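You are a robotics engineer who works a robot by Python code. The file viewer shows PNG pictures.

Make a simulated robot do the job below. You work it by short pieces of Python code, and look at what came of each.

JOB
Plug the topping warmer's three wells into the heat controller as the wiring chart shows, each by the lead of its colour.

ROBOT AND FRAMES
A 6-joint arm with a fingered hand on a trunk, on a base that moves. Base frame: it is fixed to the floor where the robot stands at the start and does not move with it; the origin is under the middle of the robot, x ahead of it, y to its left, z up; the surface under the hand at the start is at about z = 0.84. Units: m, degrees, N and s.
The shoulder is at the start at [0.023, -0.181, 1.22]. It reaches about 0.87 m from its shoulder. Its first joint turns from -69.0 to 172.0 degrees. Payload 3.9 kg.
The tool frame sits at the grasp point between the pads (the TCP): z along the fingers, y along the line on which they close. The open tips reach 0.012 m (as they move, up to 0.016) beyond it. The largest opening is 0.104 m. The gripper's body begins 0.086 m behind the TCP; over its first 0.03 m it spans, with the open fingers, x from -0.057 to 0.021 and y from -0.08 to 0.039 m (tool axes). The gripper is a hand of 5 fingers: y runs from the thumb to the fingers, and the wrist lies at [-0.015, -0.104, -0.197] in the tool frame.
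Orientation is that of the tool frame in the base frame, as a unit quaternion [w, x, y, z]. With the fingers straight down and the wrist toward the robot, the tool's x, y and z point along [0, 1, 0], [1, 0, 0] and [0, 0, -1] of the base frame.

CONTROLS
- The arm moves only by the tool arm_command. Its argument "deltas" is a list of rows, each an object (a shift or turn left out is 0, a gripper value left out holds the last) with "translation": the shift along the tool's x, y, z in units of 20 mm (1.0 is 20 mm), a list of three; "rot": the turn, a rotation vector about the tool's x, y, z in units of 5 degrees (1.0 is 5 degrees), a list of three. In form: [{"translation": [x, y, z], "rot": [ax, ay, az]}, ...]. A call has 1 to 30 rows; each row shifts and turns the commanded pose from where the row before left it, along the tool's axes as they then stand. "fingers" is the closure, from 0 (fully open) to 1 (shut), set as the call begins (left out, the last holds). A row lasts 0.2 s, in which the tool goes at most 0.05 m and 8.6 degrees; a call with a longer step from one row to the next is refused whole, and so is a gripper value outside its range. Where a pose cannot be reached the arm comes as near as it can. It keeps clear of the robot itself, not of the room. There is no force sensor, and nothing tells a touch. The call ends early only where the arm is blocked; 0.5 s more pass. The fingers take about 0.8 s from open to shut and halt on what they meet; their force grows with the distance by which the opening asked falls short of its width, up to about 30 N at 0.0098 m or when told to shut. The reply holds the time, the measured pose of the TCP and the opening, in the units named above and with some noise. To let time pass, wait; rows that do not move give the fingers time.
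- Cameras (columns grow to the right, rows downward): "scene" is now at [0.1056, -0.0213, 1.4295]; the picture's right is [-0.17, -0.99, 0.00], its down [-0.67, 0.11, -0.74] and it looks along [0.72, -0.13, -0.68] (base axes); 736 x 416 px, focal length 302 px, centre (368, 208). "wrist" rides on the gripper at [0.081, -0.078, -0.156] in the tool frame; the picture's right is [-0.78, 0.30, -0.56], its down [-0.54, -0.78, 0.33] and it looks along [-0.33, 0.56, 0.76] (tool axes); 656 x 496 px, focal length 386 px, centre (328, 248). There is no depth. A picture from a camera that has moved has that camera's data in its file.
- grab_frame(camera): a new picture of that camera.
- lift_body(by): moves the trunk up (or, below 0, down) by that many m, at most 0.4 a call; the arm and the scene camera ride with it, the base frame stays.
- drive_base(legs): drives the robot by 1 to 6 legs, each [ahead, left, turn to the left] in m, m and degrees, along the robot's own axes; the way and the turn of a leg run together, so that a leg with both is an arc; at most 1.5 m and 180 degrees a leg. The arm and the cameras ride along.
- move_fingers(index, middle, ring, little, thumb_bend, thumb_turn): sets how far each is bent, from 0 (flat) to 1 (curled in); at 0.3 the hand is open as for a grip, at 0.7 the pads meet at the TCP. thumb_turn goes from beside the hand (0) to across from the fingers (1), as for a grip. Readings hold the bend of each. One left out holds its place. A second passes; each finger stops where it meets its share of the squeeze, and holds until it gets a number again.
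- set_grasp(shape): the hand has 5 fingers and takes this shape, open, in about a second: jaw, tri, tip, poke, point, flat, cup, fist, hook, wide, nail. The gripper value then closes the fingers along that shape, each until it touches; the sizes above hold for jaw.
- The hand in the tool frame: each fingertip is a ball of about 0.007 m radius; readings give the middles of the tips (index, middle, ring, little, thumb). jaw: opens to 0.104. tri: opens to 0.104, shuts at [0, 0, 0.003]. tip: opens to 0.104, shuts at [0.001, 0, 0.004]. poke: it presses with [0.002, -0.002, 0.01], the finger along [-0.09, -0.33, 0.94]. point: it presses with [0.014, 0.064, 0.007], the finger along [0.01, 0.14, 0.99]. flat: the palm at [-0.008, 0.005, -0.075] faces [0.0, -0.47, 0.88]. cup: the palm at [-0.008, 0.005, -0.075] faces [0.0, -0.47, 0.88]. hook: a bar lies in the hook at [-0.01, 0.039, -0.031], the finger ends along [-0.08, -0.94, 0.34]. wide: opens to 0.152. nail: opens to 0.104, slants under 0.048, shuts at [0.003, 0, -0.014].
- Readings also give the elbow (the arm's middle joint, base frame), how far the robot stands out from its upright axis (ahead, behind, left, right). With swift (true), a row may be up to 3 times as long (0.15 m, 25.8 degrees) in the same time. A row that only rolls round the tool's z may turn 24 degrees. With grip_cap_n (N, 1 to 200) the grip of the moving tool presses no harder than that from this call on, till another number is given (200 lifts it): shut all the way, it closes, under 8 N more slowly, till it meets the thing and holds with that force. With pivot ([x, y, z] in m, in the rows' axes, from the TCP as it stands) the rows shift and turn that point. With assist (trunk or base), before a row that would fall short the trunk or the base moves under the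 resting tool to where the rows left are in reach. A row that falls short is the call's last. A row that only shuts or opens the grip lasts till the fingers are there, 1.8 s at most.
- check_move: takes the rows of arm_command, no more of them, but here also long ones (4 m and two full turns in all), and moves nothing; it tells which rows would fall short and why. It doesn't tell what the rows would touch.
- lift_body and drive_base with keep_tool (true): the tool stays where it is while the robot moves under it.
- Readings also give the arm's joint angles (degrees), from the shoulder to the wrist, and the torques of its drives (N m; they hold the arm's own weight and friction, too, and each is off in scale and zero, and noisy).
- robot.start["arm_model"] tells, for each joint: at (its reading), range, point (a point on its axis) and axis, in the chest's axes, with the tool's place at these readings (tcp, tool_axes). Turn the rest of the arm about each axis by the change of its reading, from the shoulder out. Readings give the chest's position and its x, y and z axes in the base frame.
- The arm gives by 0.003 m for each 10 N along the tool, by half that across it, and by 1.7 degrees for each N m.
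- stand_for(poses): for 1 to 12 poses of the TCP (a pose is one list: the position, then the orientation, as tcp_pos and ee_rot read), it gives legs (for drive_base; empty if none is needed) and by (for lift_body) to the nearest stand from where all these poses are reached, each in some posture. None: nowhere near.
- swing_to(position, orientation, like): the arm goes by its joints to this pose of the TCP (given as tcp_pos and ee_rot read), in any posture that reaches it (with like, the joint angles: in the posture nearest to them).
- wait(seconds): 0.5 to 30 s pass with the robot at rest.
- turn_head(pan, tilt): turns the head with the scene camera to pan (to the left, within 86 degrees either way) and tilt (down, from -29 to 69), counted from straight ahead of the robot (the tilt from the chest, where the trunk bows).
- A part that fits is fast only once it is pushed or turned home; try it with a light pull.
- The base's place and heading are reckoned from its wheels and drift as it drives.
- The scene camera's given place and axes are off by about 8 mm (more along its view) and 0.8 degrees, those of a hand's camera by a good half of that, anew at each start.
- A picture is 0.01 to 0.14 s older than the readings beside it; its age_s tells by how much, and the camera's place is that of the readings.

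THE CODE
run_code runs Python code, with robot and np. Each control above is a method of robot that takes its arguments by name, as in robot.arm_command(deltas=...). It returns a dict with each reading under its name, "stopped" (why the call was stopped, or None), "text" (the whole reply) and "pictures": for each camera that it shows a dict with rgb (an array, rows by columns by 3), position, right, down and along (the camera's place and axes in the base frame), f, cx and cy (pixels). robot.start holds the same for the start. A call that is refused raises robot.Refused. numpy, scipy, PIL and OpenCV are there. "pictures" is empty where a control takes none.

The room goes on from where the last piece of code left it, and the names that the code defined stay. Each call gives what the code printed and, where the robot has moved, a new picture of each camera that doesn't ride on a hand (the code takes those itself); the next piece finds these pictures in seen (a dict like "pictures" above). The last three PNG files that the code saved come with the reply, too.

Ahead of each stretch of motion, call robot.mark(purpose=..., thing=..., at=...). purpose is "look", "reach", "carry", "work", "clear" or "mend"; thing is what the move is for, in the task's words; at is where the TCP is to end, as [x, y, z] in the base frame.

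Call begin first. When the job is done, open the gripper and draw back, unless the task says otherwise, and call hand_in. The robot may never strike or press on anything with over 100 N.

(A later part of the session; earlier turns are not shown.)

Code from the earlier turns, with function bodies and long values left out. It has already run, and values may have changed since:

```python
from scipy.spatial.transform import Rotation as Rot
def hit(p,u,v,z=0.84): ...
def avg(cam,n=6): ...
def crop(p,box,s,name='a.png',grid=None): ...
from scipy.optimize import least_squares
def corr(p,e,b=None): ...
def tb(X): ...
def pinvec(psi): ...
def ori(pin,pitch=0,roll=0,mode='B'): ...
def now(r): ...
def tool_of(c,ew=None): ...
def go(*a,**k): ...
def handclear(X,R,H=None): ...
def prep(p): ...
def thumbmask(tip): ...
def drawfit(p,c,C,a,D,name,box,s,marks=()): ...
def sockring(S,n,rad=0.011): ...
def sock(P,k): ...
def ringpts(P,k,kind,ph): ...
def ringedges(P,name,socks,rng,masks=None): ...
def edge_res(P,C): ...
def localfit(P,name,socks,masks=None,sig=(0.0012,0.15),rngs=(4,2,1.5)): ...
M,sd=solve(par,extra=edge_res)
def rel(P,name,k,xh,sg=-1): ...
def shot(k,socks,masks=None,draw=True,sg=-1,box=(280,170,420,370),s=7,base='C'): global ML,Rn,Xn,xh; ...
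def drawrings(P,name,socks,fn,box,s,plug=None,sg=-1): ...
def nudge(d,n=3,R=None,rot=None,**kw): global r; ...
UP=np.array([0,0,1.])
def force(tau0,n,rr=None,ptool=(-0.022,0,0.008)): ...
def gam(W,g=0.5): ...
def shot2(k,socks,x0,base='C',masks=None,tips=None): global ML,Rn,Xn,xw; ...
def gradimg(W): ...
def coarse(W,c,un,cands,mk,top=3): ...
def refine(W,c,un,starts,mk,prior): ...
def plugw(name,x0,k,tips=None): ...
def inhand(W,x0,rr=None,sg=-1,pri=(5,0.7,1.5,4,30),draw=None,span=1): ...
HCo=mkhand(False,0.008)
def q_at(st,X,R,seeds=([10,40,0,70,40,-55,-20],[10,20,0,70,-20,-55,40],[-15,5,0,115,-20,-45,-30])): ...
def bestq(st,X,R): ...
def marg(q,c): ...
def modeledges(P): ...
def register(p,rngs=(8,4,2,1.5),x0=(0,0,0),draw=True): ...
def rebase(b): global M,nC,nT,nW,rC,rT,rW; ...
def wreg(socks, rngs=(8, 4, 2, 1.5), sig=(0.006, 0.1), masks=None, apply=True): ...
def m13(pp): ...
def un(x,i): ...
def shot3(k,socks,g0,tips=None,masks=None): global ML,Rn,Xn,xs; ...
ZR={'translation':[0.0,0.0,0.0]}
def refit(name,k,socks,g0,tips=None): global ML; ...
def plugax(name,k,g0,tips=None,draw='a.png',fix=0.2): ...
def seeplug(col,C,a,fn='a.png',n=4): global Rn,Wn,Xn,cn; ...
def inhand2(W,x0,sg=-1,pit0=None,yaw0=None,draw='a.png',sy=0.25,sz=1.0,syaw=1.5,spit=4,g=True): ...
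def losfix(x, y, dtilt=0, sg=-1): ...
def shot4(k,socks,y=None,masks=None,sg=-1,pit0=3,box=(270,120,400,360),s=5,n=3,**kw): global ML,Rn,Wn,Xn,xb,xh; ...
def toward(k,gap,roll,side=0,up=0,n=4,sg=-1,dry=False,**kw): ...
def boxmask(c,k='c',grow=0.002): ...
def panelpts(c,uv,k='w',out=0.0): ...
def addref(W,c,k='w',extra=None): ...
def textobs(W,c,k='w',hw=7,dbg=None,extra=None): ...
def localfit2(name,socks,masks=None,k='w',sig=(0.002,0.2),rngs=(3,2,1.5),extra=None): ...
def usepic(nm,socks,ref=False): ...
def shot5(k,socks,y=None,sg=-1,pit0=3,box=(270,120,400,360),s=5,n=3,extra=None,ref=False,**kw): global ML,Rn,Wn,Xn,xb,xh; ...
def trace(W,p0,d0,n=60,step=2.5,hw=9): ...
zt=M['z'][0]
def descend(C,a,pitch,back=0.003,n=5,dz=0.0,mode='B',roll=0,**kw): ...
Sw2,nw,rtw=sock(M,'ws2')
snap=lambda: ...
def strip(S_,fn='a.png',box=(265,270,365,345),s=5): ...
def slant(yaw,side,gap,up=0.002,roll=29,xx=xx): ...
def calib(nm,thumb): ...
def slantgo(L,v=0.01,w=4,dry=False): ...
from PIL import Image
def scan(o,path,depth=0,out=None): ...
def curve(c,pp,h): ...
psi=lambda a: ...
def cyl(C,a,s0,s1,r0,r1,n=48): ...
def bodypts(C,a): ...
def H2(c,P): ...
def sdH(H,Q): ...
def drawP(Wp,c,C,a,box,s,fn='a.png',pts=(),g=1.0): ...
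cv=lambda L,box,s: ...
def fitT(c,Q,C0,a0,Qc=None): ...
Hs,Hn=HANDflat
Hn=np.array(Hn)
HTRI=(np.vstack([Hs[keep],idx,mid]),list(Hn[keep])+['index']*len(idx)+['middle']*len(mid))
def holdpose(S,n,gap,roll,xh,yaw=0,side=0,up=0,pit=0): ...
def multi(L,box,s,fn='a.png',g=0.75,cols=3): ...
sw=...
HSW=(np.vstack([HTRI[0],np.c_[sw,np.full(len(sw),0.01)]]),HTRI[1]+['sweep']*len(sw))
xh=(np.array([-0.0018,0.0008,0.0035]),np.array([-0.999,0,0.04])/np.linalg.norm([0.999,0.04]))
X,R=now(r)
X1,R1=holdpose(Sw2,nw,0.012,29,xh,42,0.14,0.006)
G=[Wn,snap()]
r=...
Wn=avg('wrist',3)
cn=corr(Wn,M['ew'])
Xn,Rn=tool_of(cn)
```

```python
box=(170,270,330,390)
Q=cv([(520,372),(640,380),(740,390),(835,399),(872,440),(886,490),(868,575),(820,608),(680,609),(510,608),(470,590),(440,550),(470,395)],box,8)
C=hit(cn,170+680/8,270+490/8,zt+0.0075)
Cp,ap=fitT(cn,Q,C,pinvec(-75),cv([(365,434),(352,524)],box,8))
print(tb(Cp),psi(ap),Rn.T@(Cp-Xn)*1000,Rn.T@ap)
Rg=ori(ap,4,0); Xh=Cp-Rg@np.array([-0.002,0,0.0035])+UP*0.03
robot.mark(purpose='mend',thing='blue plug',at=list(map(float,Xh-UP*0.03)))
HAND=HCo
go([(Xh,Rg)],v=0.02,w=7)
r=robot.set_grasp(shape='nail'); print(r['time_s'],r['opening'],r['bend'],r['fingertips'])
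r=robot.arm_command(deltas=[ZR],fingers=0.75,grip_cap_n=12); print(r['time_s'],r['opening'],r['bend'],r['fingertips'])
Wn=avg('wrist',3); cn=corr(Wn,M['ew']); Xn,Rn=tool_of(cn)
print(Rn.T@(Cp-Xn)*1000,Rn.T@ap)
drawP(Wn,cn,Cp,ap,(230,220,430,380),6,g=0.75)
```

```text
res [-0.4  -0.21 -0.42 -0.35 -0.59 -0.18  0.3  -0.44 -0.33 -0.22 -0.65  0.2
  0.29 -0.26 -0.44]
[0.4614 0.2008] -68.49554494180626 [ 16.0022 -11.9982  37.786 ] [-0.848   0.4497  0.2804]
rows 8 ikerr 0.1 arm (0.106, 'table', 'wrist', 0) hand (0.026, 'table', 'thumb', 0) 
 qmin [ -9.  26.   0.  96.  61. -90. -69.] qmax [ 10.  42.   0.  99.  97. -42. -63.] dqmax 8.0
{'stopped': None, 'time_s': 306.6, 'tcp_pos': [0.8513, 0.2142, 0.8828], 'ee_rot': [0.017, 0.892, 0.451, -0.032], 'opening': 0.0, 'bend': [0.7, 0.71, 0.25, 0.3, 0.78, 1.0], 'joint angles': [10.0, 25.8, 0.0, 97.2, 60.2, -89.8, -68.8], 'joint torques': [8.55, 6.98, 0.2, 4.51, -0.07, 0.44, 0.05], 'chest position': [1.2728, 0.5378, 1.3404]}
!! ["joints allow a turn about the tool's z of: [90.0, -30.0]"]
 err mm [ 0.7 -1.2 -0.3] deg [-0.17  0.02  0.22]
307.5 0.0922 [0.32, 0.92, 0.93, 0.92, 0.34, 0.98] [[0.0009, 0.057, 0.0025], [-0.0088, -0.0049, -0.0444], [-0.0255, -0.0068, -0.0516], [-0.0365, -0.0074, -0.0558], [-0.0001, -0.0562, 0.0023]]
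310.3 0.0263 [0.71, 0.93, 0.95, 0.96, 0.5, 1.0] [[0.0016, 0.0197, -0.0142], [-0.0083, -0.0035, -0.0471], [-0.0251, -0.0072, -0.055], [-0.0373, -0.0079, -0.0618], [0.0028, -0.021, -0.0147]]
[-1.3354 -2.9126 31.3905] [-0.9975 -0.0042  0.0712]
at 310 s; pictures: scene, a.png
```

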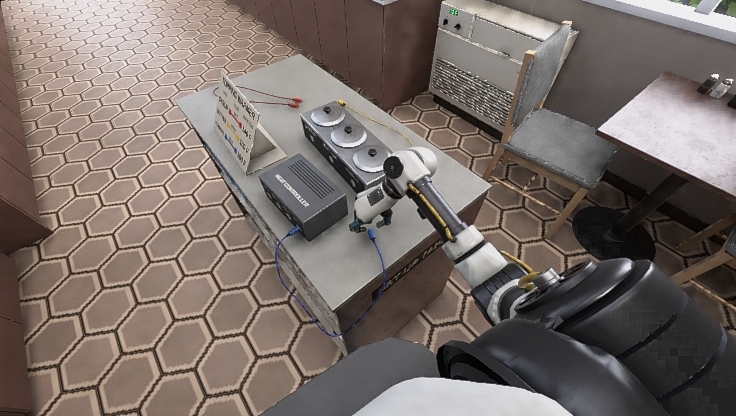

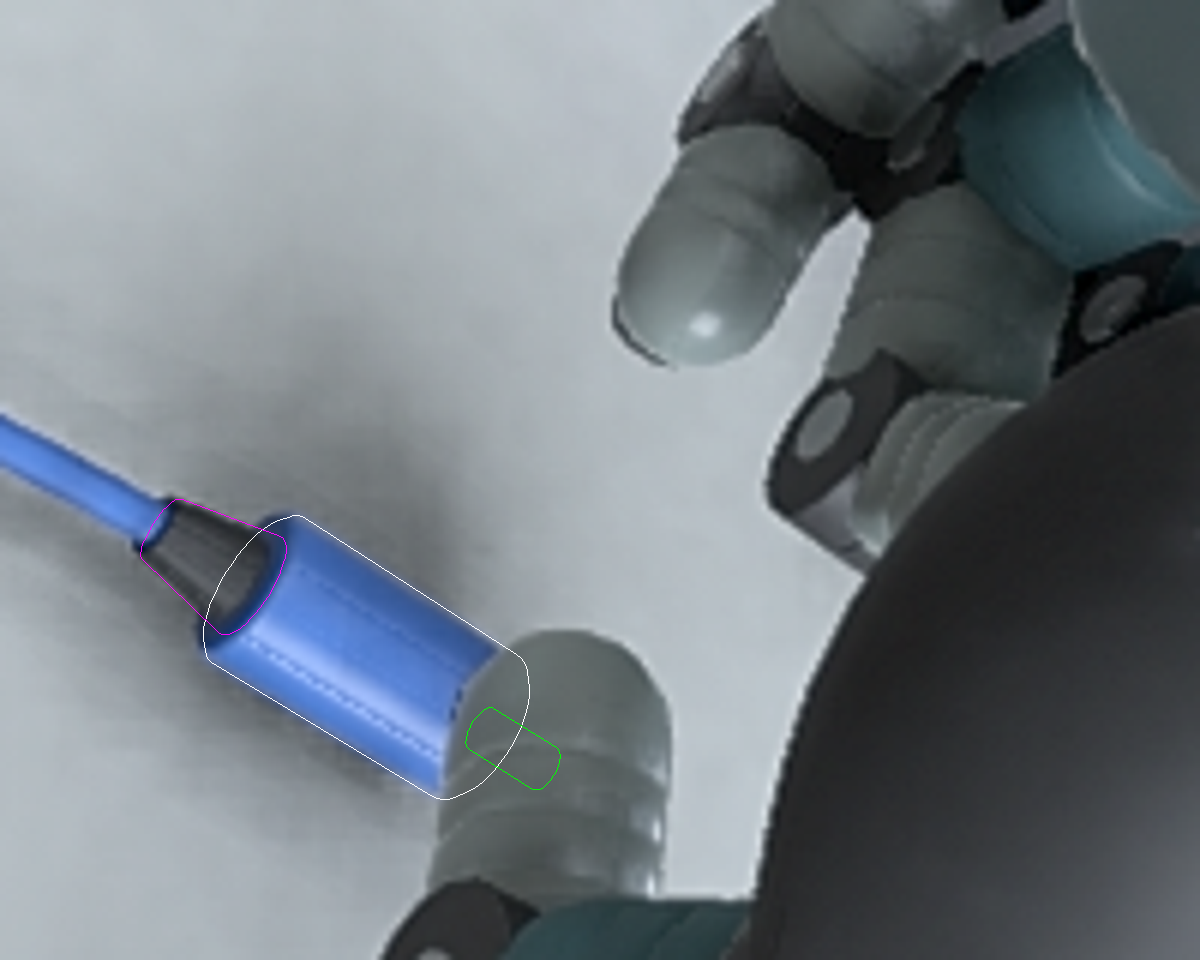

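```python
Image.fromarray((255*(Wn['rgb']/255.)**0.7).astype(np.uint8)).crop((250,120,620,460)).resize((1480,1360),Image.LANCZOS).save('w.png')
def ch_(pts,rad,n=4):
    o=[]
    for i in range(len(pts)-1):
        for t in np.linspace(0,1,n): o.append(list(np.array(pts[i])*(1-t)+np.array(pts[i+1])*t)+[rad[i]*(1-t)+rad[i+1]*t])
    return np.array(o)
idn=ch_([(0.006,0.022,-0.078),(0.004,0.041,-0.043),(0.002,0.031,-0.023),(0.0016,0.013,-0.0142)],[0.011,0.0095,0.009,0.007])
thn=ch_([(0.004,-0.035,-0.095),(0.003,-0.045,-0.062),(0.003,-0.046,-0.04),(0.003,-0.034,-0.018),(0.0028,-0.013,-0.0147)],[0.018,0.018,0.012,0.011,0.008])
keep=~np.isin(Hn,['index','thumb'])
HNAIL=(np.vstack([Hs[keep],idn,thn]),[str(x) for x in Hn[keep]]+['index']*len(idn)+['thumb']*len(thn))
for pit in (0,4,8,12,16):
    at=np.array([-np.cos(np.radians(pit)),0,np.sin(np.radians(pit))]); xh_=(np.array([0.002,0,-0.0135])+at*0.004,at)
    for roll in (20,29,36,44):
        for gap in (0.002,-0.008):
            X_,R_=holdpose(Sw2,nw,gap,roll,xh_); h=handclear(X_,R_,HNAIL)
            print(pit,roll,gap,{str(k):v for k,v in h.items() if v[1]<6})
```

```text
0 20 0.002 {'little': ('warmer', -13), 'palm': ('lids', 2), 'ring': ('warmer', -14)}
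0 20 -0.008 {'little': ('warmer', -13), 'middle': ('warmer', -4), 'palm': ('lids', -3), 'ring': ('warmer', -19), 'thumb': ('warmer', 1)}
0 29 0.002 {'little': ('lids', -7), 'palm': ('lids', 0), 'ring': ('warmer', -6)}
0 29 -0.008 {'little': ('lids', -11), 'middle': ('warmer', -2), 'palm': ('lids', -4), 'ring': ('warmer', -6), 'thumb': ('warmer', 1)}
0 36 0.002 {'little': ('lids', -6), 'palm': ('warmer', -6), 'ring': ('warmer', 0)}
0 36 -0.008 {'little': ('lids', -11), 'middle': ('warmer', 2), 'palm': ('warmer', -6), 'ring': ('lids', -2), 'thumb': ('warmer', 1)}
0 44 0.002 {'little': ('warmer', -7), 'palm': ('warmer', -12), 'ring': ('warmer', -4)}
0 44 -0.008 {'little': ('lids', -11), 'middle': ('warmer', -1), 'palm': ('warmer', -12), 'ring': ('warmer', -4), 'thumb': ('warmer', 1)}
4 20 0.002 {'little': ('warmer', -10), 'ring': ('warmer', -13)}
4 20 -0.008 {'little': ('warmer', -10), 'middle': ('warmer', -2), 'palm': ('lids', 3), 'ring': ('warmer', -16), 'thumb': ('warmer', 4)}
4 29 0.002 {'little': ('lids', -2), 'palm': ('warmer', 3), 'ring': ('warmer', -3)}
4 29 -0.008 {'little': ('lids', -7), 'middle': ('warmer', -1), 'palm': ('lids', 2), 'ring': ('warmer', -3), 'thumb': ('warmer', 4)}
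4 36 0.002 {'little': ('lids', -2), 'palm': ('warmer', -3), 'ring': ('warmer', 1)}
4 36 -0.008 {'little': ('lids', -7), 'middle': ('warmer', 5), 'palm': ('warmer', -4), 'ring': ('lids', 1), 'thumb': ('warmer', 4)}
4 44 0.002 {'little': ('warmer', -5), 'palm': ('warmer', -10), 'ring': ('warmer', -2)}
4 44 -0.008 {'little': ('lids', -7), 'middle': ('warmer', 2), 'palm': ('warmer', -11), 'ring': ('warmer', -3), 'thumb': ('warmer', 4)}
8 20 0.002 {'little': ('warmer', -6), 'ring': ('warmer', -12), 'thumb': ('ctrl', 4)}
8 20 -0.008 {'little': ('warmer', -6), 'middle': ('warmer', -2), 'ring': ('warmer', -14)}
8 29 0.002 {'little': ('lids', 1), 'palm': ('ctrl', 5), 'ring': ('warmer', -1), 'thumb': ('ctrl', 2)}
8 29 -0.008 {'little': ('lids', -3), 'middle': ('warmer', 0), 'palm': ('warmer', 4), 'ring': ('warmer', -1)}
8 36 0.002 {'little': ('lids', 2), 'palm': ('warmer', -1), 'ring': ('warmer', 4), 'thumb': ('ctrl', 5)}
8 36 -0.008 {'little': ('lids', -3), 'palm': ('warmer', -3), 'ring': ('warmer', 2)}
8 44 0.002 {'little': ('warmer', -3), 'palm': ('warmer', -8), 'ring': ('warmer', 1)}
8 44 -0.008 {'little': ('lids', -3), 'palm': ('warmer', -10), 'ring': ('warmer', -2)}
12 20 0.002 {'little': ('warmer', -3), 'ring': ('warmer', -11), 'thumb': ('ctrl', -2)}
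12 20 -0.008 {'little': ('warmer', -3), 'middle': ('warmer', -1), 'ring': ('warmer', -12)}
12 29 0.002 {'little': ('lids', 5), 'palm': ('ctrl', 0), 'ring': ('warmer', 1), 'thumb': ('ctrl', -3)}
12 29 -0.008 {'little': ('lids', 1), 'middle': ('warmer', 1), 'ring': ('warmer', 1)}
12 36 0.002 {'little': ('warmer', 5), 'palm': ('ctrl', -3), 'thumb': ('ctrl', 0)}
12 36 -0.008 {'little': ('lids', 2), 'palm': ('warmer', 0), 'ring': ('warmer', 4)}
12 44 0.002 {'little': ('warmer', -1), 'palm': ('warmer', -5), 'ring': ('warmer', 5), 'thumb': ('ctrl', 2)}
12 44 -0.008 {'little': ('warmer', -1), 'palm': ('warmer', -6), 'ring': ('warmer', 0)}
16 20 0.002 {'little': ('warmer', 0), 'palm': ('ctrl', 5), 'ring': ('warmer', -10), 'thumb': ('ctrl', -7)}
16 20 -0.008 {'little': ('warmer', 0), 'middle': ('warmer', 0), 'ring': ('warmer', -10), 'thumb': ('ctrl', 2)}
16 29 0.002 {'palm': ('ctrl', -4), 'ring': ('warmer', 2), 'thumb': ('ctrl', -8)}
16 29 -0.008 {'little': ('lids', 5), 'middle': ('warmer', 2), 'palm': ('ctrl', 1), 'ring': ('warmer', 2), 'thumb': ('ctrl', 1)}
16 36 0.002 {'palm': ('ctrl', -9), 'thumb': ('ctrl', -5)}
16 36 -0.008 {'palm': ('ctrl', 0), 'thumb': ('ctrl', 3)}
16 44 0.002 {'index': ('ctrl', 5), 'little': ('warmer', 1), 'palm': ('ctrl', -10), 'thumb': ('ctrl', -2)}
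16 44 -0.008 {'little': ('warmer', 0), 'palm': ('warmer', -4), 'ring': ('warmer', 2)}
at 310 s; pictures: w.png
```

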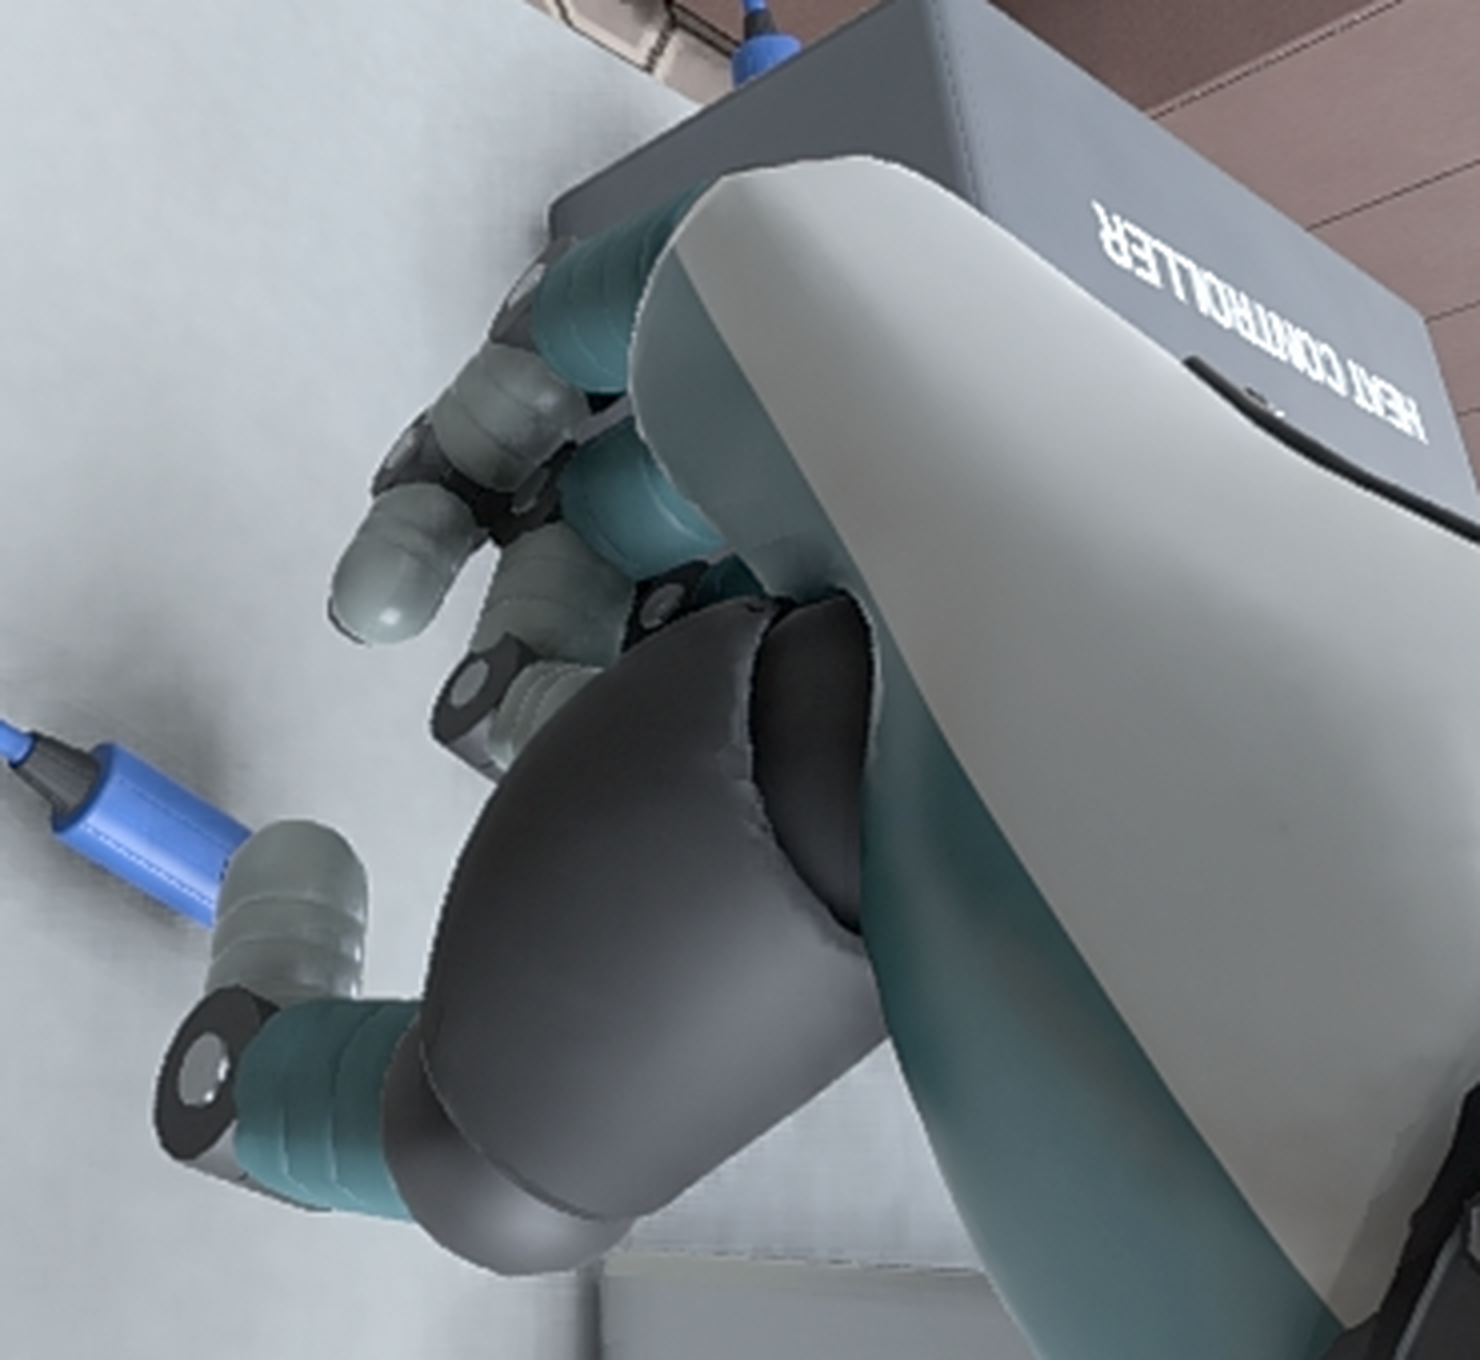

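```python
HAND=HCo
Cp2=Cp+Rn@np.array([0.0002,-0.0004,0])
Rg=ori(ap,4,0); at=Rg.T@ap
Xg=Cp2-Rg@(np.array([0.0022,-0.0006,-0.0143])+at*0.0035)
print(Xg,Xn)
robot.mark(purpose='reach',thing='blue plug',at=list(map(float,Xg)))
nudge(Xg+UP*0.002-Xn,n=6,rot=np.degrees(Rot.from_matrix(Rg@Rn.T).as_rotvec()))
print(r['time_s'],r['tcp_pos'],r['opening'],r['fingertips'])
Wn=avg('wrist',3); cn=corr(Wn,M['ew']); Xn,Rn=tool_of(cn)
print(Rn.T@(Cp2-Xn)*1000,Rn.T@ap, Xg-Xn)
drawP(Wn,cn,Cp2,ap,(275,235,415,355),8,g=0.7)
```

```text
[0.8497 0.2139 0.8356] [0.8536 0.2149 0.881 ]
311.9 None 0.0263 [8.68, 6.75, 0.12, 4.41, -0.07, 0.37, -0.02] [0.0016, 0.0197, -0.0142] [0.0028, -0.021, -0.0147] []
311.9 [0.8475, 0.2134, 0.8383] 0.0263 [[0.0016, 0.0197, -0.0142], [-0.0083, -0.0035, -0.0471], [-0.0251, -0.0072, -0.055], [-0.0373, -0.0079, -0.0618], [0.0028, -0.021, -0.0147]]
[ -1.9988   0.4307 -11.0473] [-0.9977 -0.0022  0.0676] [ 0.0003 -0.0014 -0.003 ]
at 312 s; pictures: scene, a.png
```

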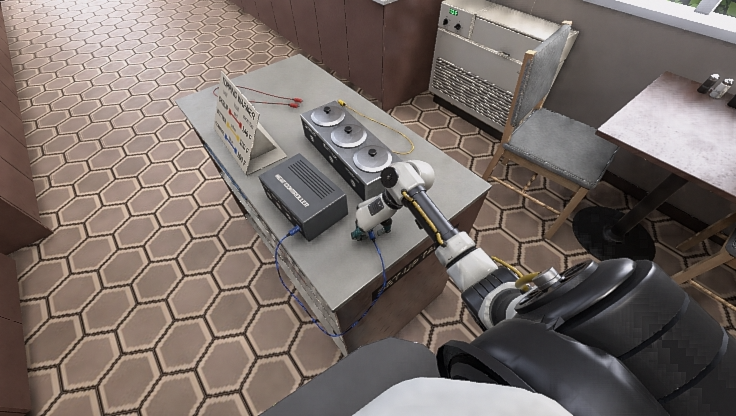

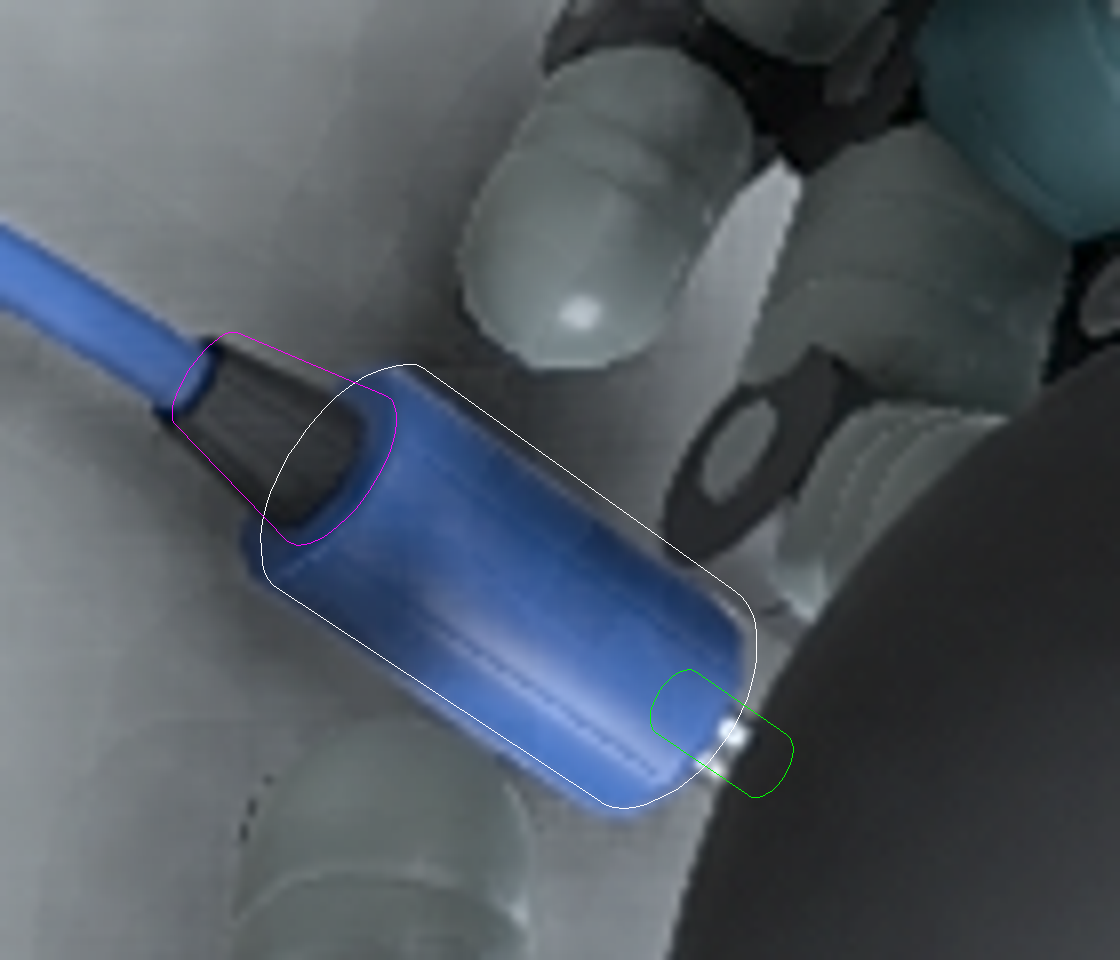

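```python
nudge(np.array([0.0002,-0.0003,-0.0031]),n=2)
print(r['time_s'],r['tcp_pos'],r['opening'],r['fingertips'])
Wa=avg('wrist',2)
r=robot.arm_command(deltas=[ZR],fingers=1.0,grip_cap_n=12)
print(r['time_s'],r['tcp_pos'],r['opening'],r['bend'],r['fingertips'])
Wn=avg('wrist',3)
multi([Wa,Wn],(285,245,405,365),7,g=0.65)
```

```text
312.6 None 0.0263 [9.62, 5.94, 0.23, 4.38, -0.15, 0.29, 0.0] [0.0016, 0.0197, -0.0142] [0.0028, -0.021, -0.0147] []
312.6 [0.8485, 0.2136, 0.8361] 0.0263 [[0.0016, 0.0197, -0.0142], [-0.0083, -0.0035, -0.0471], [-0.0251, -0.0072, -0.055], [-0.0373, -0.0079, -0.0618], [0.0028, -0.021, -0.0147]]
314.1 [0.8484, 0.2138, 0.8362] 0.0089 [0.74, 0.96, 0.98, 0.99, 0.5, 1.0] [[0.0038, 0.0109, -0.0133], [-0.0088, -0.0047, -0.0519], [-0.0246, -0.0073, -0.0604], [-0.0361, -0.0076, -0.0655], [0.0029, -0.0141, -0.016]]
at 314 s; pictures: scene, a.png
```

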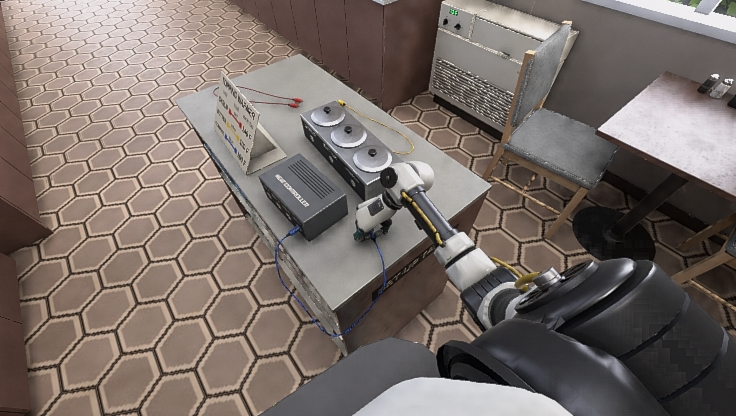

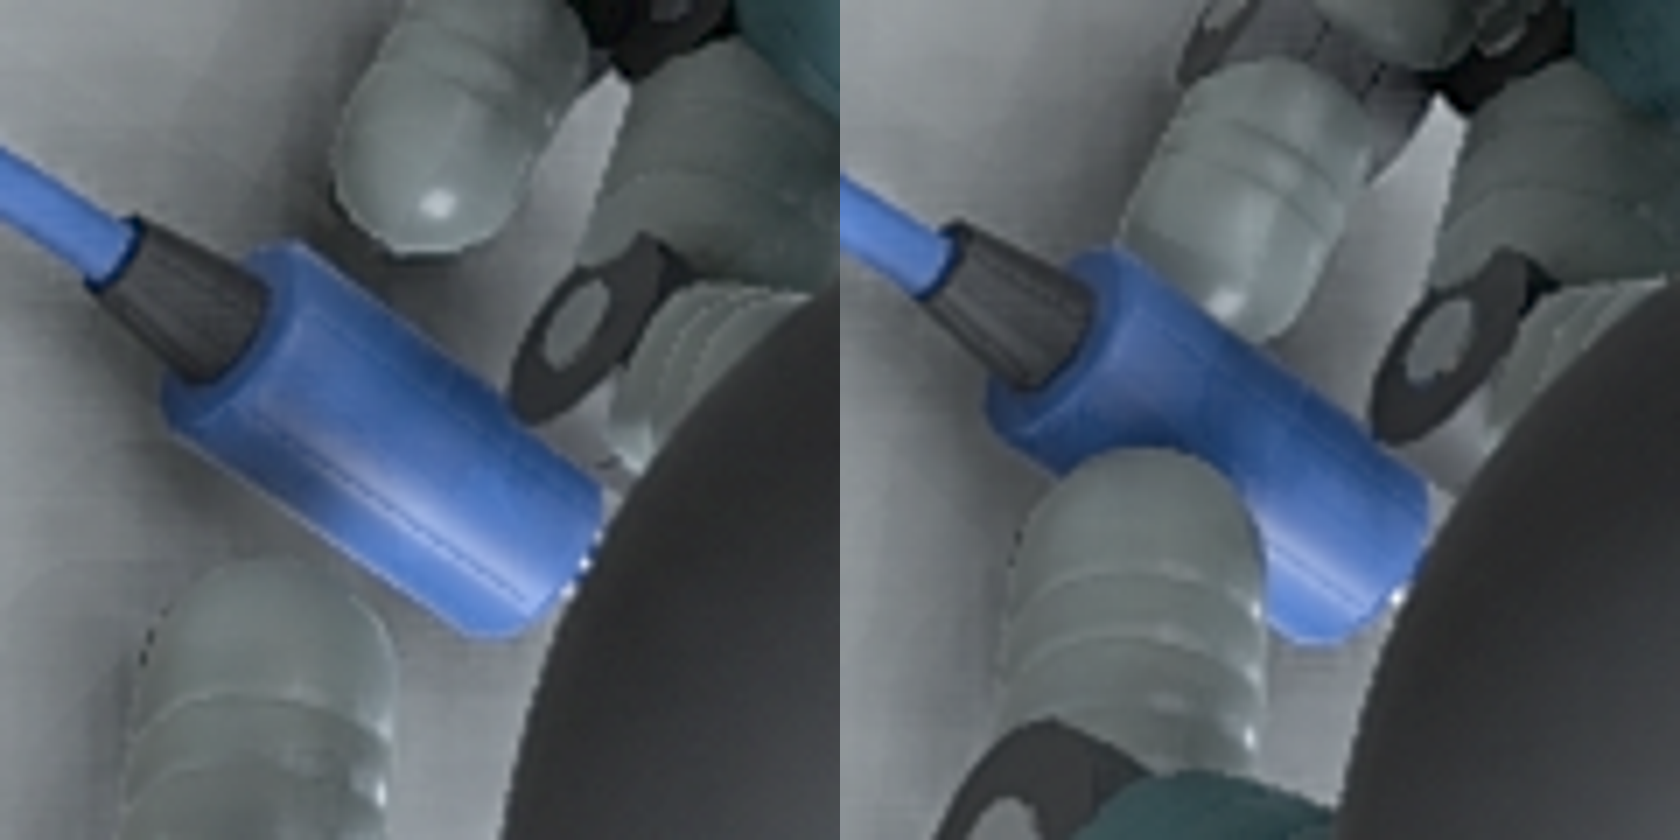

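```python
cn=corr(Wn,M['ew']); Xn,Rn=tool_of(cn)
swm=np.array([(-0.0096,0.0164,-0.0163),(-0.01,0.035,0.004),(-0.0105,0.059,0.004),(-0.0101,0.089,-0.0095)])
HSW=(np.vstack([HNAIL[0],np.c_[np.vstack([sw,swm]),np.full(len(sw)+len(swm),0.01)]]),HNAIL[1]+['sweep']*(len(sw)+len(swm)))
at=np.array([-0.9976,0,0.07]); xh=(np.array([-0.0008,-0.0012,-0.0125]),at)
X1,R1=holdpose(Sw2,nw,0.012,31,xh,45,0.14,0.010)
print(tb(X1),handclear(X1,R1,HSW))
HAND=HCo
X,R=now(r)
robot.mark(purpose='carry',thing='blue plug',at=list(map(float,holdpose(Sw2,nw,0.003,31,xh,0,0,0)[0])))
go([(X+UP*0.018,R),(X1,R1)],v=0.009,w=5)
print(r['time_s'],r['opening'],r['bend'],r['fingertips'])
G=[Wn,snap()]
for i in range(2):
    r=robot.move_fingers(middle=0,ring=0,little=0)
    print(r['time_s'],r['opening'],r['bend'],r['fingertips'][0],r['fingertips'][4])
    G.append(snap())
multi(G,(285,245,405,365),4,cols=4,g=0.65)
```

```text
[0.4508 0.215 ] {'camera': ('table', 123), 'flange': ('table', 94), 'index': ('table', 50), 'little': ('warmer', 31), 'middle': ('ctrl', 19), 'palm': ('warmer', 72), 'ring': ('ctrl', 16), 'sweep': ('ctrl', 13), 'thumb': ('table', 25)}
rows 13 ikerr 0.1 arm (0.082, 'warmer', 'wrist', 0) hand (-0.017, 'table', 'index', 0) 
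 qmin [ -6.  23.   0.  88.  58. -88. -76.] qmax [ 11.  40.   0.  96. 102. -44. -68.] dqmax 5.0
{'stopped': None, 'time_s': 317.3, 'tcp_pos': [0.832, 0.208, 0.8798], 'ee_rot': [0.268, 0.942, 0.202, 0.024], 'opening': 0.0087, 'bend': [0.74, 1.0, 1.0, 1.0, 0.5, 1.0], 'joint angles': [-6.7, 40.5, 0.0, 95.3, 100.5, -43.7, -73.5], 'joint torques': [6.47, 9.53, 0.2, 3.79, 0.28, 0.33, 0.01], 'chest position': [1.2721, 0.5386, 1.3413]}
!! ["joints allow a turn about the tool's z of: [190.0, -110.0]"]
 err mm [-0.8  0.9 -0.4] deg [-0.03  0.18 -0.36]
317.3 0.0087 [0.74, 1.0, 1.0, 1.0, 0.5, 1.0] [[0.0038, 0.0109, -0.0133], [-0.0092, -0.0024, -0.0576], [-0.025, -0.0051, -0.0658], [-0.0372, -0.0055, -0.0696], [0.0032, -0.0143, -0.0142]]
318.5 0.009 [0.74, 0.93, 0.93, 0.95, 0.5, 1.0] [0.0032, 0.01, -0.0139] [0.0016, -0.0129, -0.0156]
319.8 0.009 [0.74, 0.85, 0.83, 0.88, 0.5, 1.0] [0.0032, 0.01, -0.0139] [0.0016, -0.0129, -0.0156]
at 320 s; pictures: scene, a.png
```

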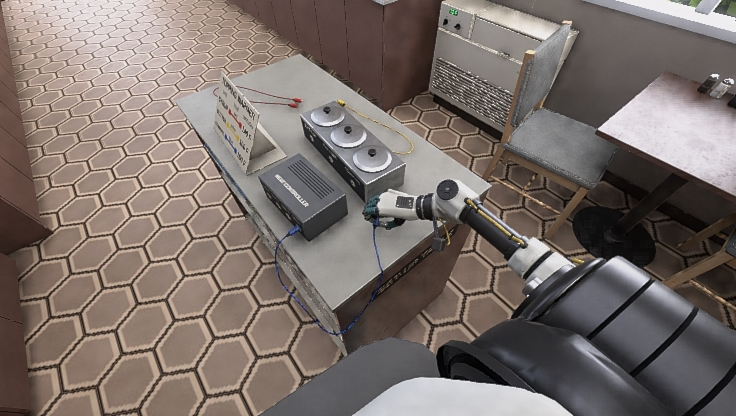

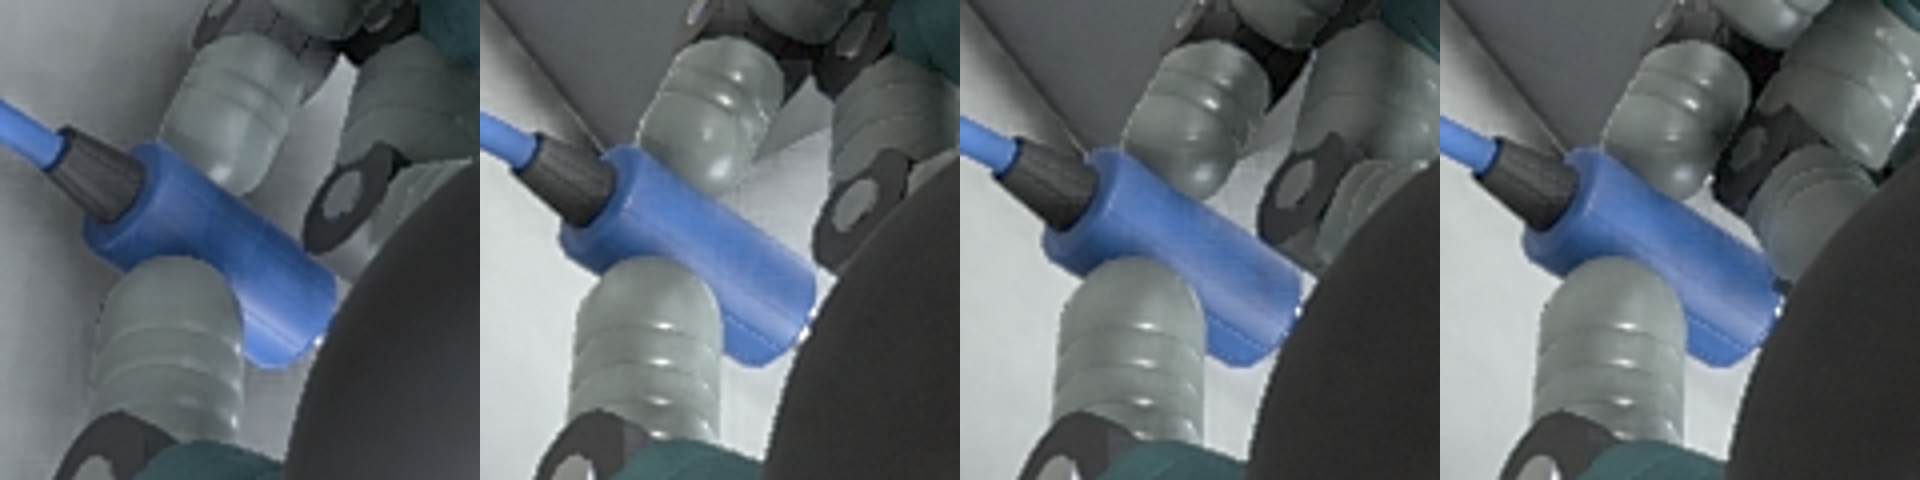

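```python
print(r['fingertips'])
G2=[G[-1]]
for i in range(3):
    r=robot.move_fingers(middle=0,ring=0,little=0)
    print(r['time_s'],r['opening'],r['bend'],r['fingertips'])
    G2.append(snap())
    if r['opening']<0.004: break
multi(G2,(285,245,405,365),4,cols=4,g=0.65)
```

```text
[[0.0032, 0.01, -0.0139], [-0.01, -0.0011, -0.0337], [-0.0277, -0.0013, -0.0364], [-0.0338, -0.0051, -0.0492], [0.0016, -0.0129, -0.0156]]
321.1 0.0092 [0.74, 0.78, 0.75, 0.82, 0.5, 1.0] [[0.0032, 0.0108, -0.013], [-0.0098, 0.0073, -0.022], [-0.027, 0.01, -0.0217], [-0.0366, -0.0036, -0.038], [0.0016, -0.0129, -0.0156]]
322.4 0.0083 [0.73, 0.63, 0.59, 0.74, 1.0, 1.0] [[0.0026, 0.0123, -0.0128], [-0.0093, 0.0268, -0.0097], [-0.0277, 0.0271, -0.0114], [-0.0366, 0.0099, -0.0266], [0.0017, -0.0102, -0.0152]]
323.7 0.0082 [0.73, 0.4, 0.4, 0.63, 1.0, 1.0] [[0.0026, 0.0123, -0.0128], [-0.0115, 0.0492, -0.004], [-0.0282, 0.0488, -0.0077], [-0.0401, 0.0228, -0.0205], [0.0017, -0.0102, -0.0152]]
at 324 s; pictures: scene, a.png
```

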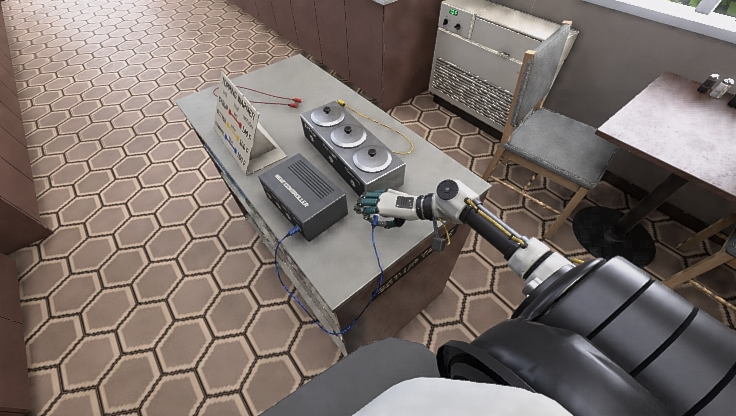

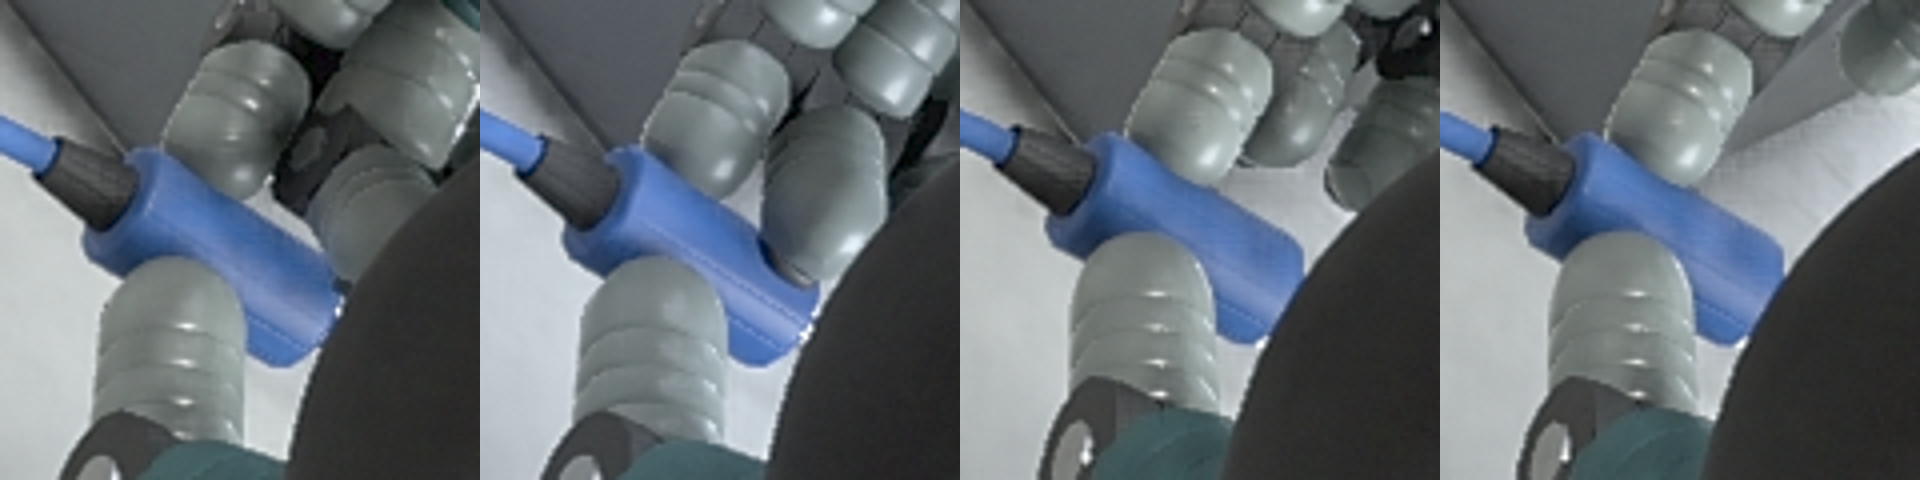

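```python
G3=[G2[-1]]
for i in range(5):
    r=robot.move_fingers(middle=0,ring=0,little=0)
    print(r['time_s'],r['opening'],r['bend'],r['fingertips'])
    G3.append(snap())
    if r['opening']<0.004 or max(r['bend'][1:4])<0.05: break
multi(G3,(285,245,405,365),4,cols=3,g=0.65,fn='b.png')
Wn=avg('wrist',4); cn=corr(Wn,M['ew']); Xn,Rn=tool_of(cn)
drawP(Wn,cn,Xn+Rn@xh[0],Rn@xh[1],(285,245,405,355),10,g=0.75)
```

```text
325.0 0.0082 [0.73, 0.23, 0.24, 0.49, 1.0, 1.0] [[0.0026, 0.0123, -0.0128], [-0.0108, 0.0719, -0.0064], [-0.0295, 0.0695, -0.0113], [-0.0426, 0.0387, -0.0179], [0.0017, -0.0102, -0.0152]]
326.1 0.0082 [0.73, 0.17, 0.16, 0.35, 1.0, 1.0] [[0.0026, 0.0123, -0.0128], [-0.0108, 0.0809, -0.0066], [-0.0315, 0.0796, -0.0143], [-0.0471, 0.0541, -0.0218], [0.0017, -0.0102, -0.0152]]
327.2 0.0082 [0.73, 0.13, 0.11, 0.16, 1.0, 1.0] [[0.0026, 0.0123, -0.0128], [-0.0106, 0.0889, -0.0092], [-0.031, 0.0868, -0.0157], [-0.0508, 0.0672, -0.0289], [0.0017, -0.0102, -0.0152]]
328.3 0.0082 [0.73, 0.08, 0.05, 0.07, 1.0, 1.0] [[0.0026, 0.0123, -0.0128], [-0.0109, 0.0963, -0.0123], [-0.0313, 0.0918, -0.0189], [-0.0522, 0.072, -0.0326], [0.0017, -0.0102, -0.0152]]
329.2 0.0082 [0.73, 0.04, 0.0, 0.04, 1.0, 1.0] [[0.0026, 0.0123, -0.0128], [-0.0107, 0.1011, -0.0159], [-0.033, 0.0972, -0.0241], [-0.0525, 0.0741, -0.0346], [0.0017, -0.0102, -0.0152]]
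at 331 s; pictures: scene, b.png, a.png
```

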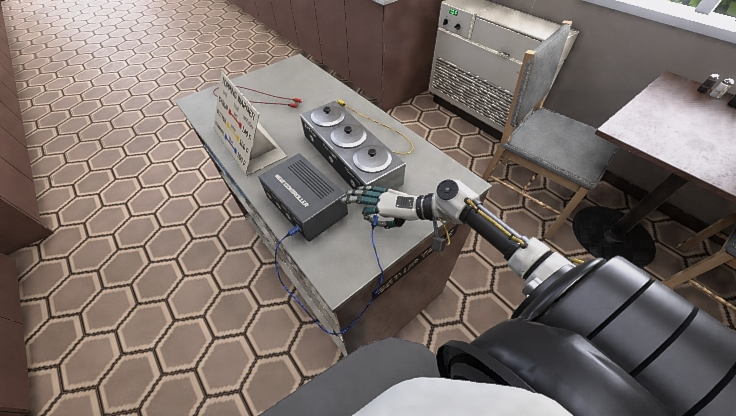

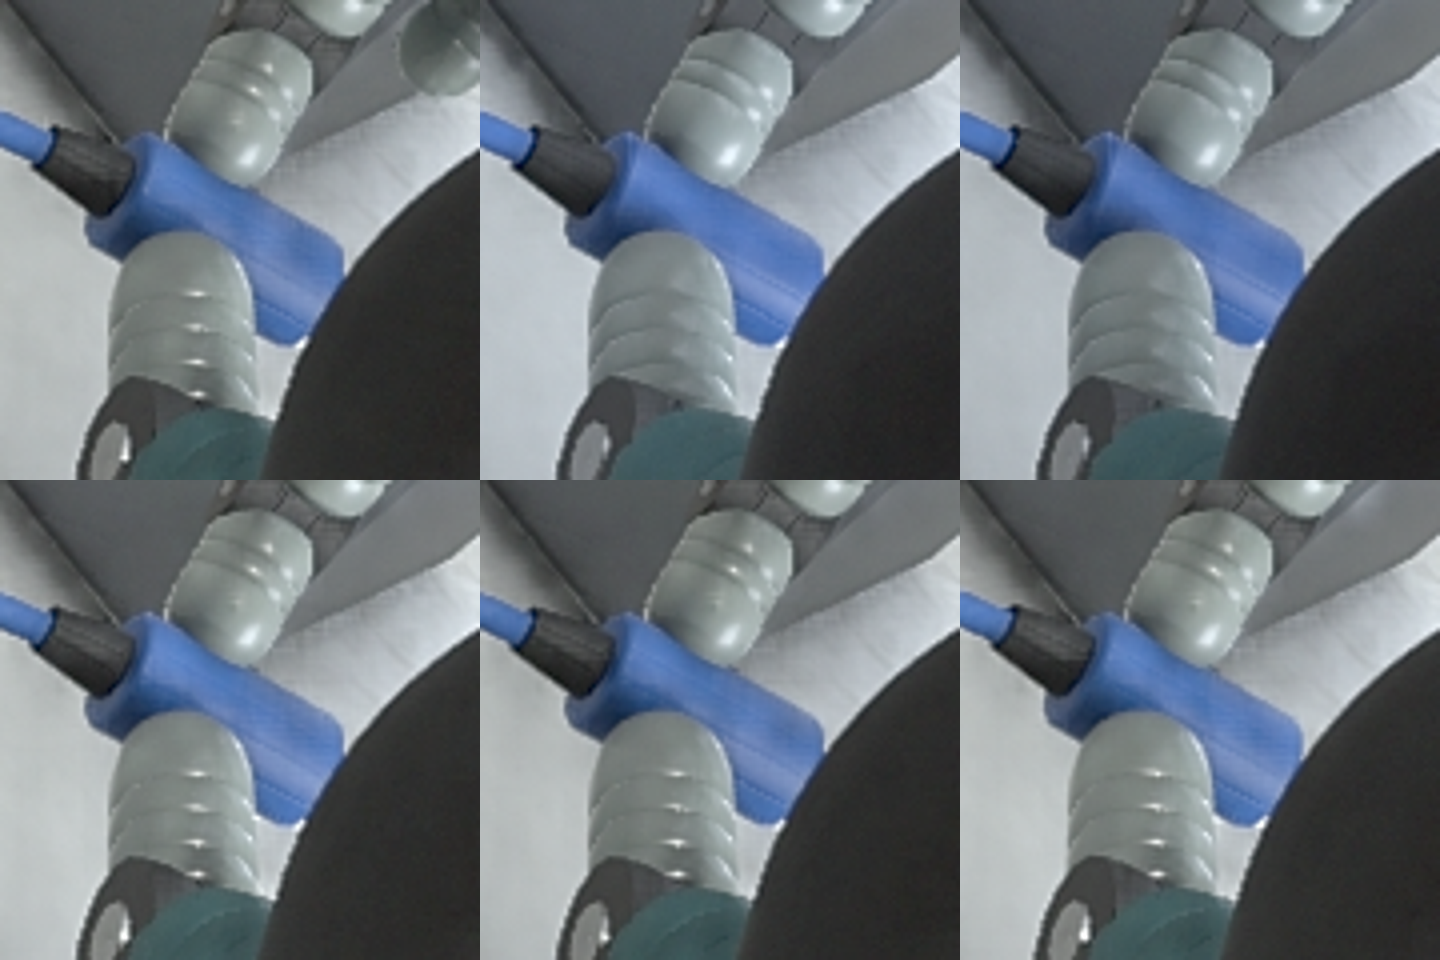

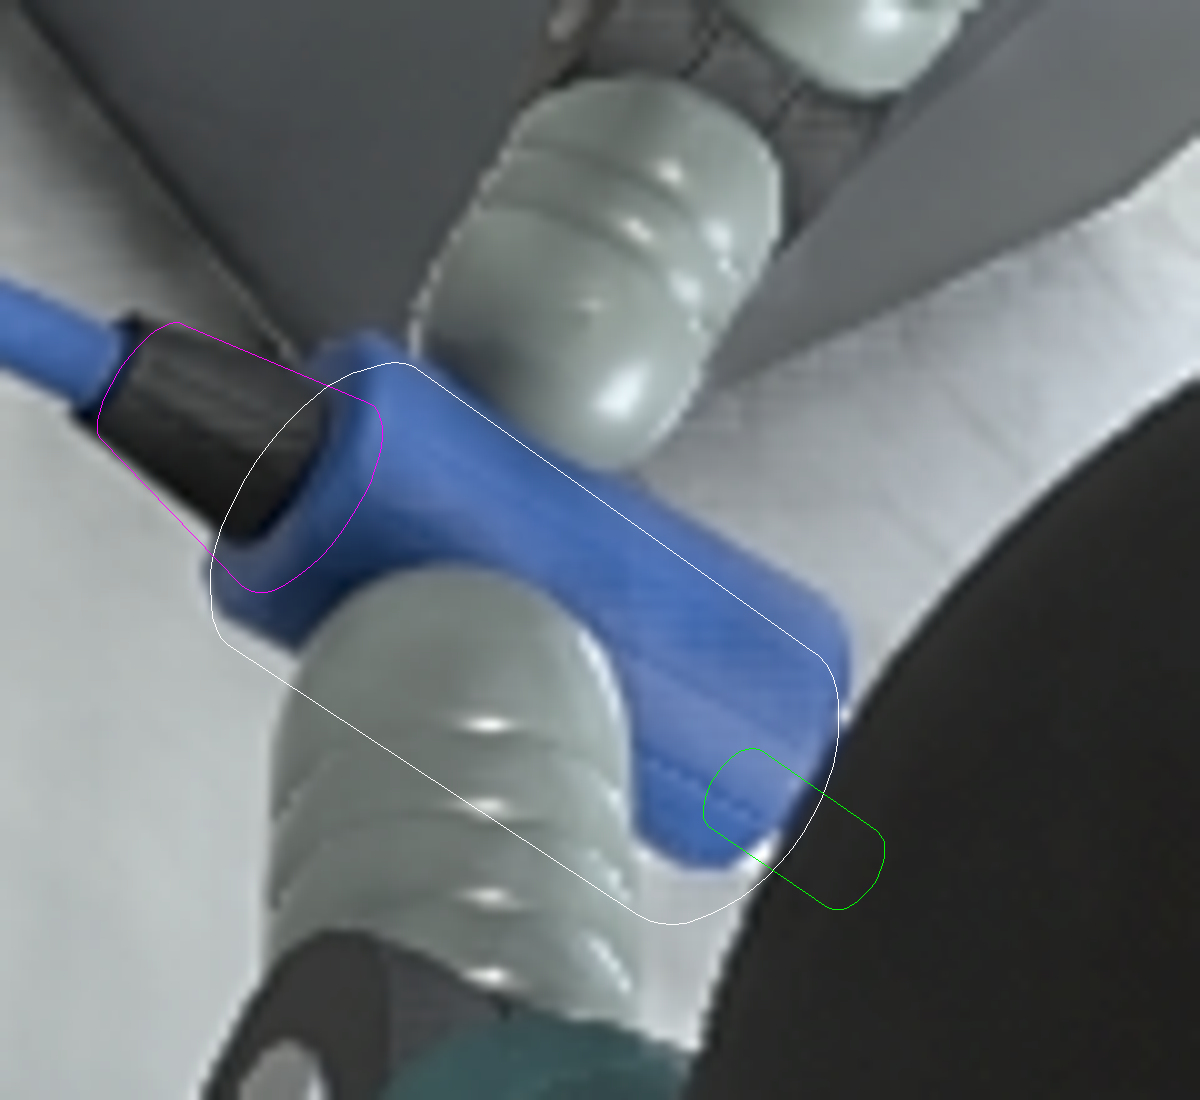

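```python
def axv(yaw,pit): 
    y,p=np.radians([yaw,pit]); return np.array([-np.cos(p)*np.cos(y),np.cos(p)*np.sin(y),np.sin(p)])
def fitH(c,Q,Qc,x0,sig=(5,0.7,2,4,10),pr=True):
    X,R=tool_of(c); x0=np.array(x0,float)
    def un(x): return X+R@(x[:3]/1000),R@axv(x[3],x[4])
    def f(x):
        C,a=un(x); o=list(sdH(H2(c,bodypts(C,a)),Q)+0.25)
        if Qc is not None: o+=list(0.7*sdH(H2(c,cyl(C,a,-0.0235,-0.01375,0.0031,0.005)),Qc))
        return np.r_[np.array(o)/0.4,(x-x0)/np.array(sig)]
    s=least_squares(f,x0+1e-3,loss='soft_l1')
    if pr: print('x',np.round(s.x,2),'sd',np.round(np.sqrt(np.diag(np.linalg.inv(s.jac.T@s.jac))),2),'res',np.round(s.fun[:-5]*0.4,1))
    return s.x,un(s.x)
box=(285,245,405,355)
Q=cv([(385,335),(410,352),(640,480),(730,535),(815,590),(845,630),(850,670),(846,705),(775,835),(745,862),(705,871),(665,862),(640,848),(225,612),(260,632),(295,650),(200,570),(205,595),(330,345),(360,330)],box,10)
Qc=cv([(128,315),(72,412)],box,10)
xf,(C_,a_)=fitH(cn,Q,Qc,[-0.8,1.0,-12.5,0,4])
drawP(Wn,cn,C_,a_,box,10,g=0.75,pts=Q)
Sn=avg('scene',4); crop(Sn,(335,170,435,250),12,'s.png')
```

```text
x [  0.     0.63 -12.86  -0.73  -5.67] sd [0.4  0.41 0.72 1.63 2.97] res [-0.3 -0.5  0.3  0.2 -0.2 -0.3 -0.1  0.2  0.5  0.6 -0.1 -0.1 -0.1 -0.2
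 -0.2 -0.3  0.7  0.7  0.1  0.2 -0.7 -0.2]
at 331 s; pictures: a.png, s.png
```

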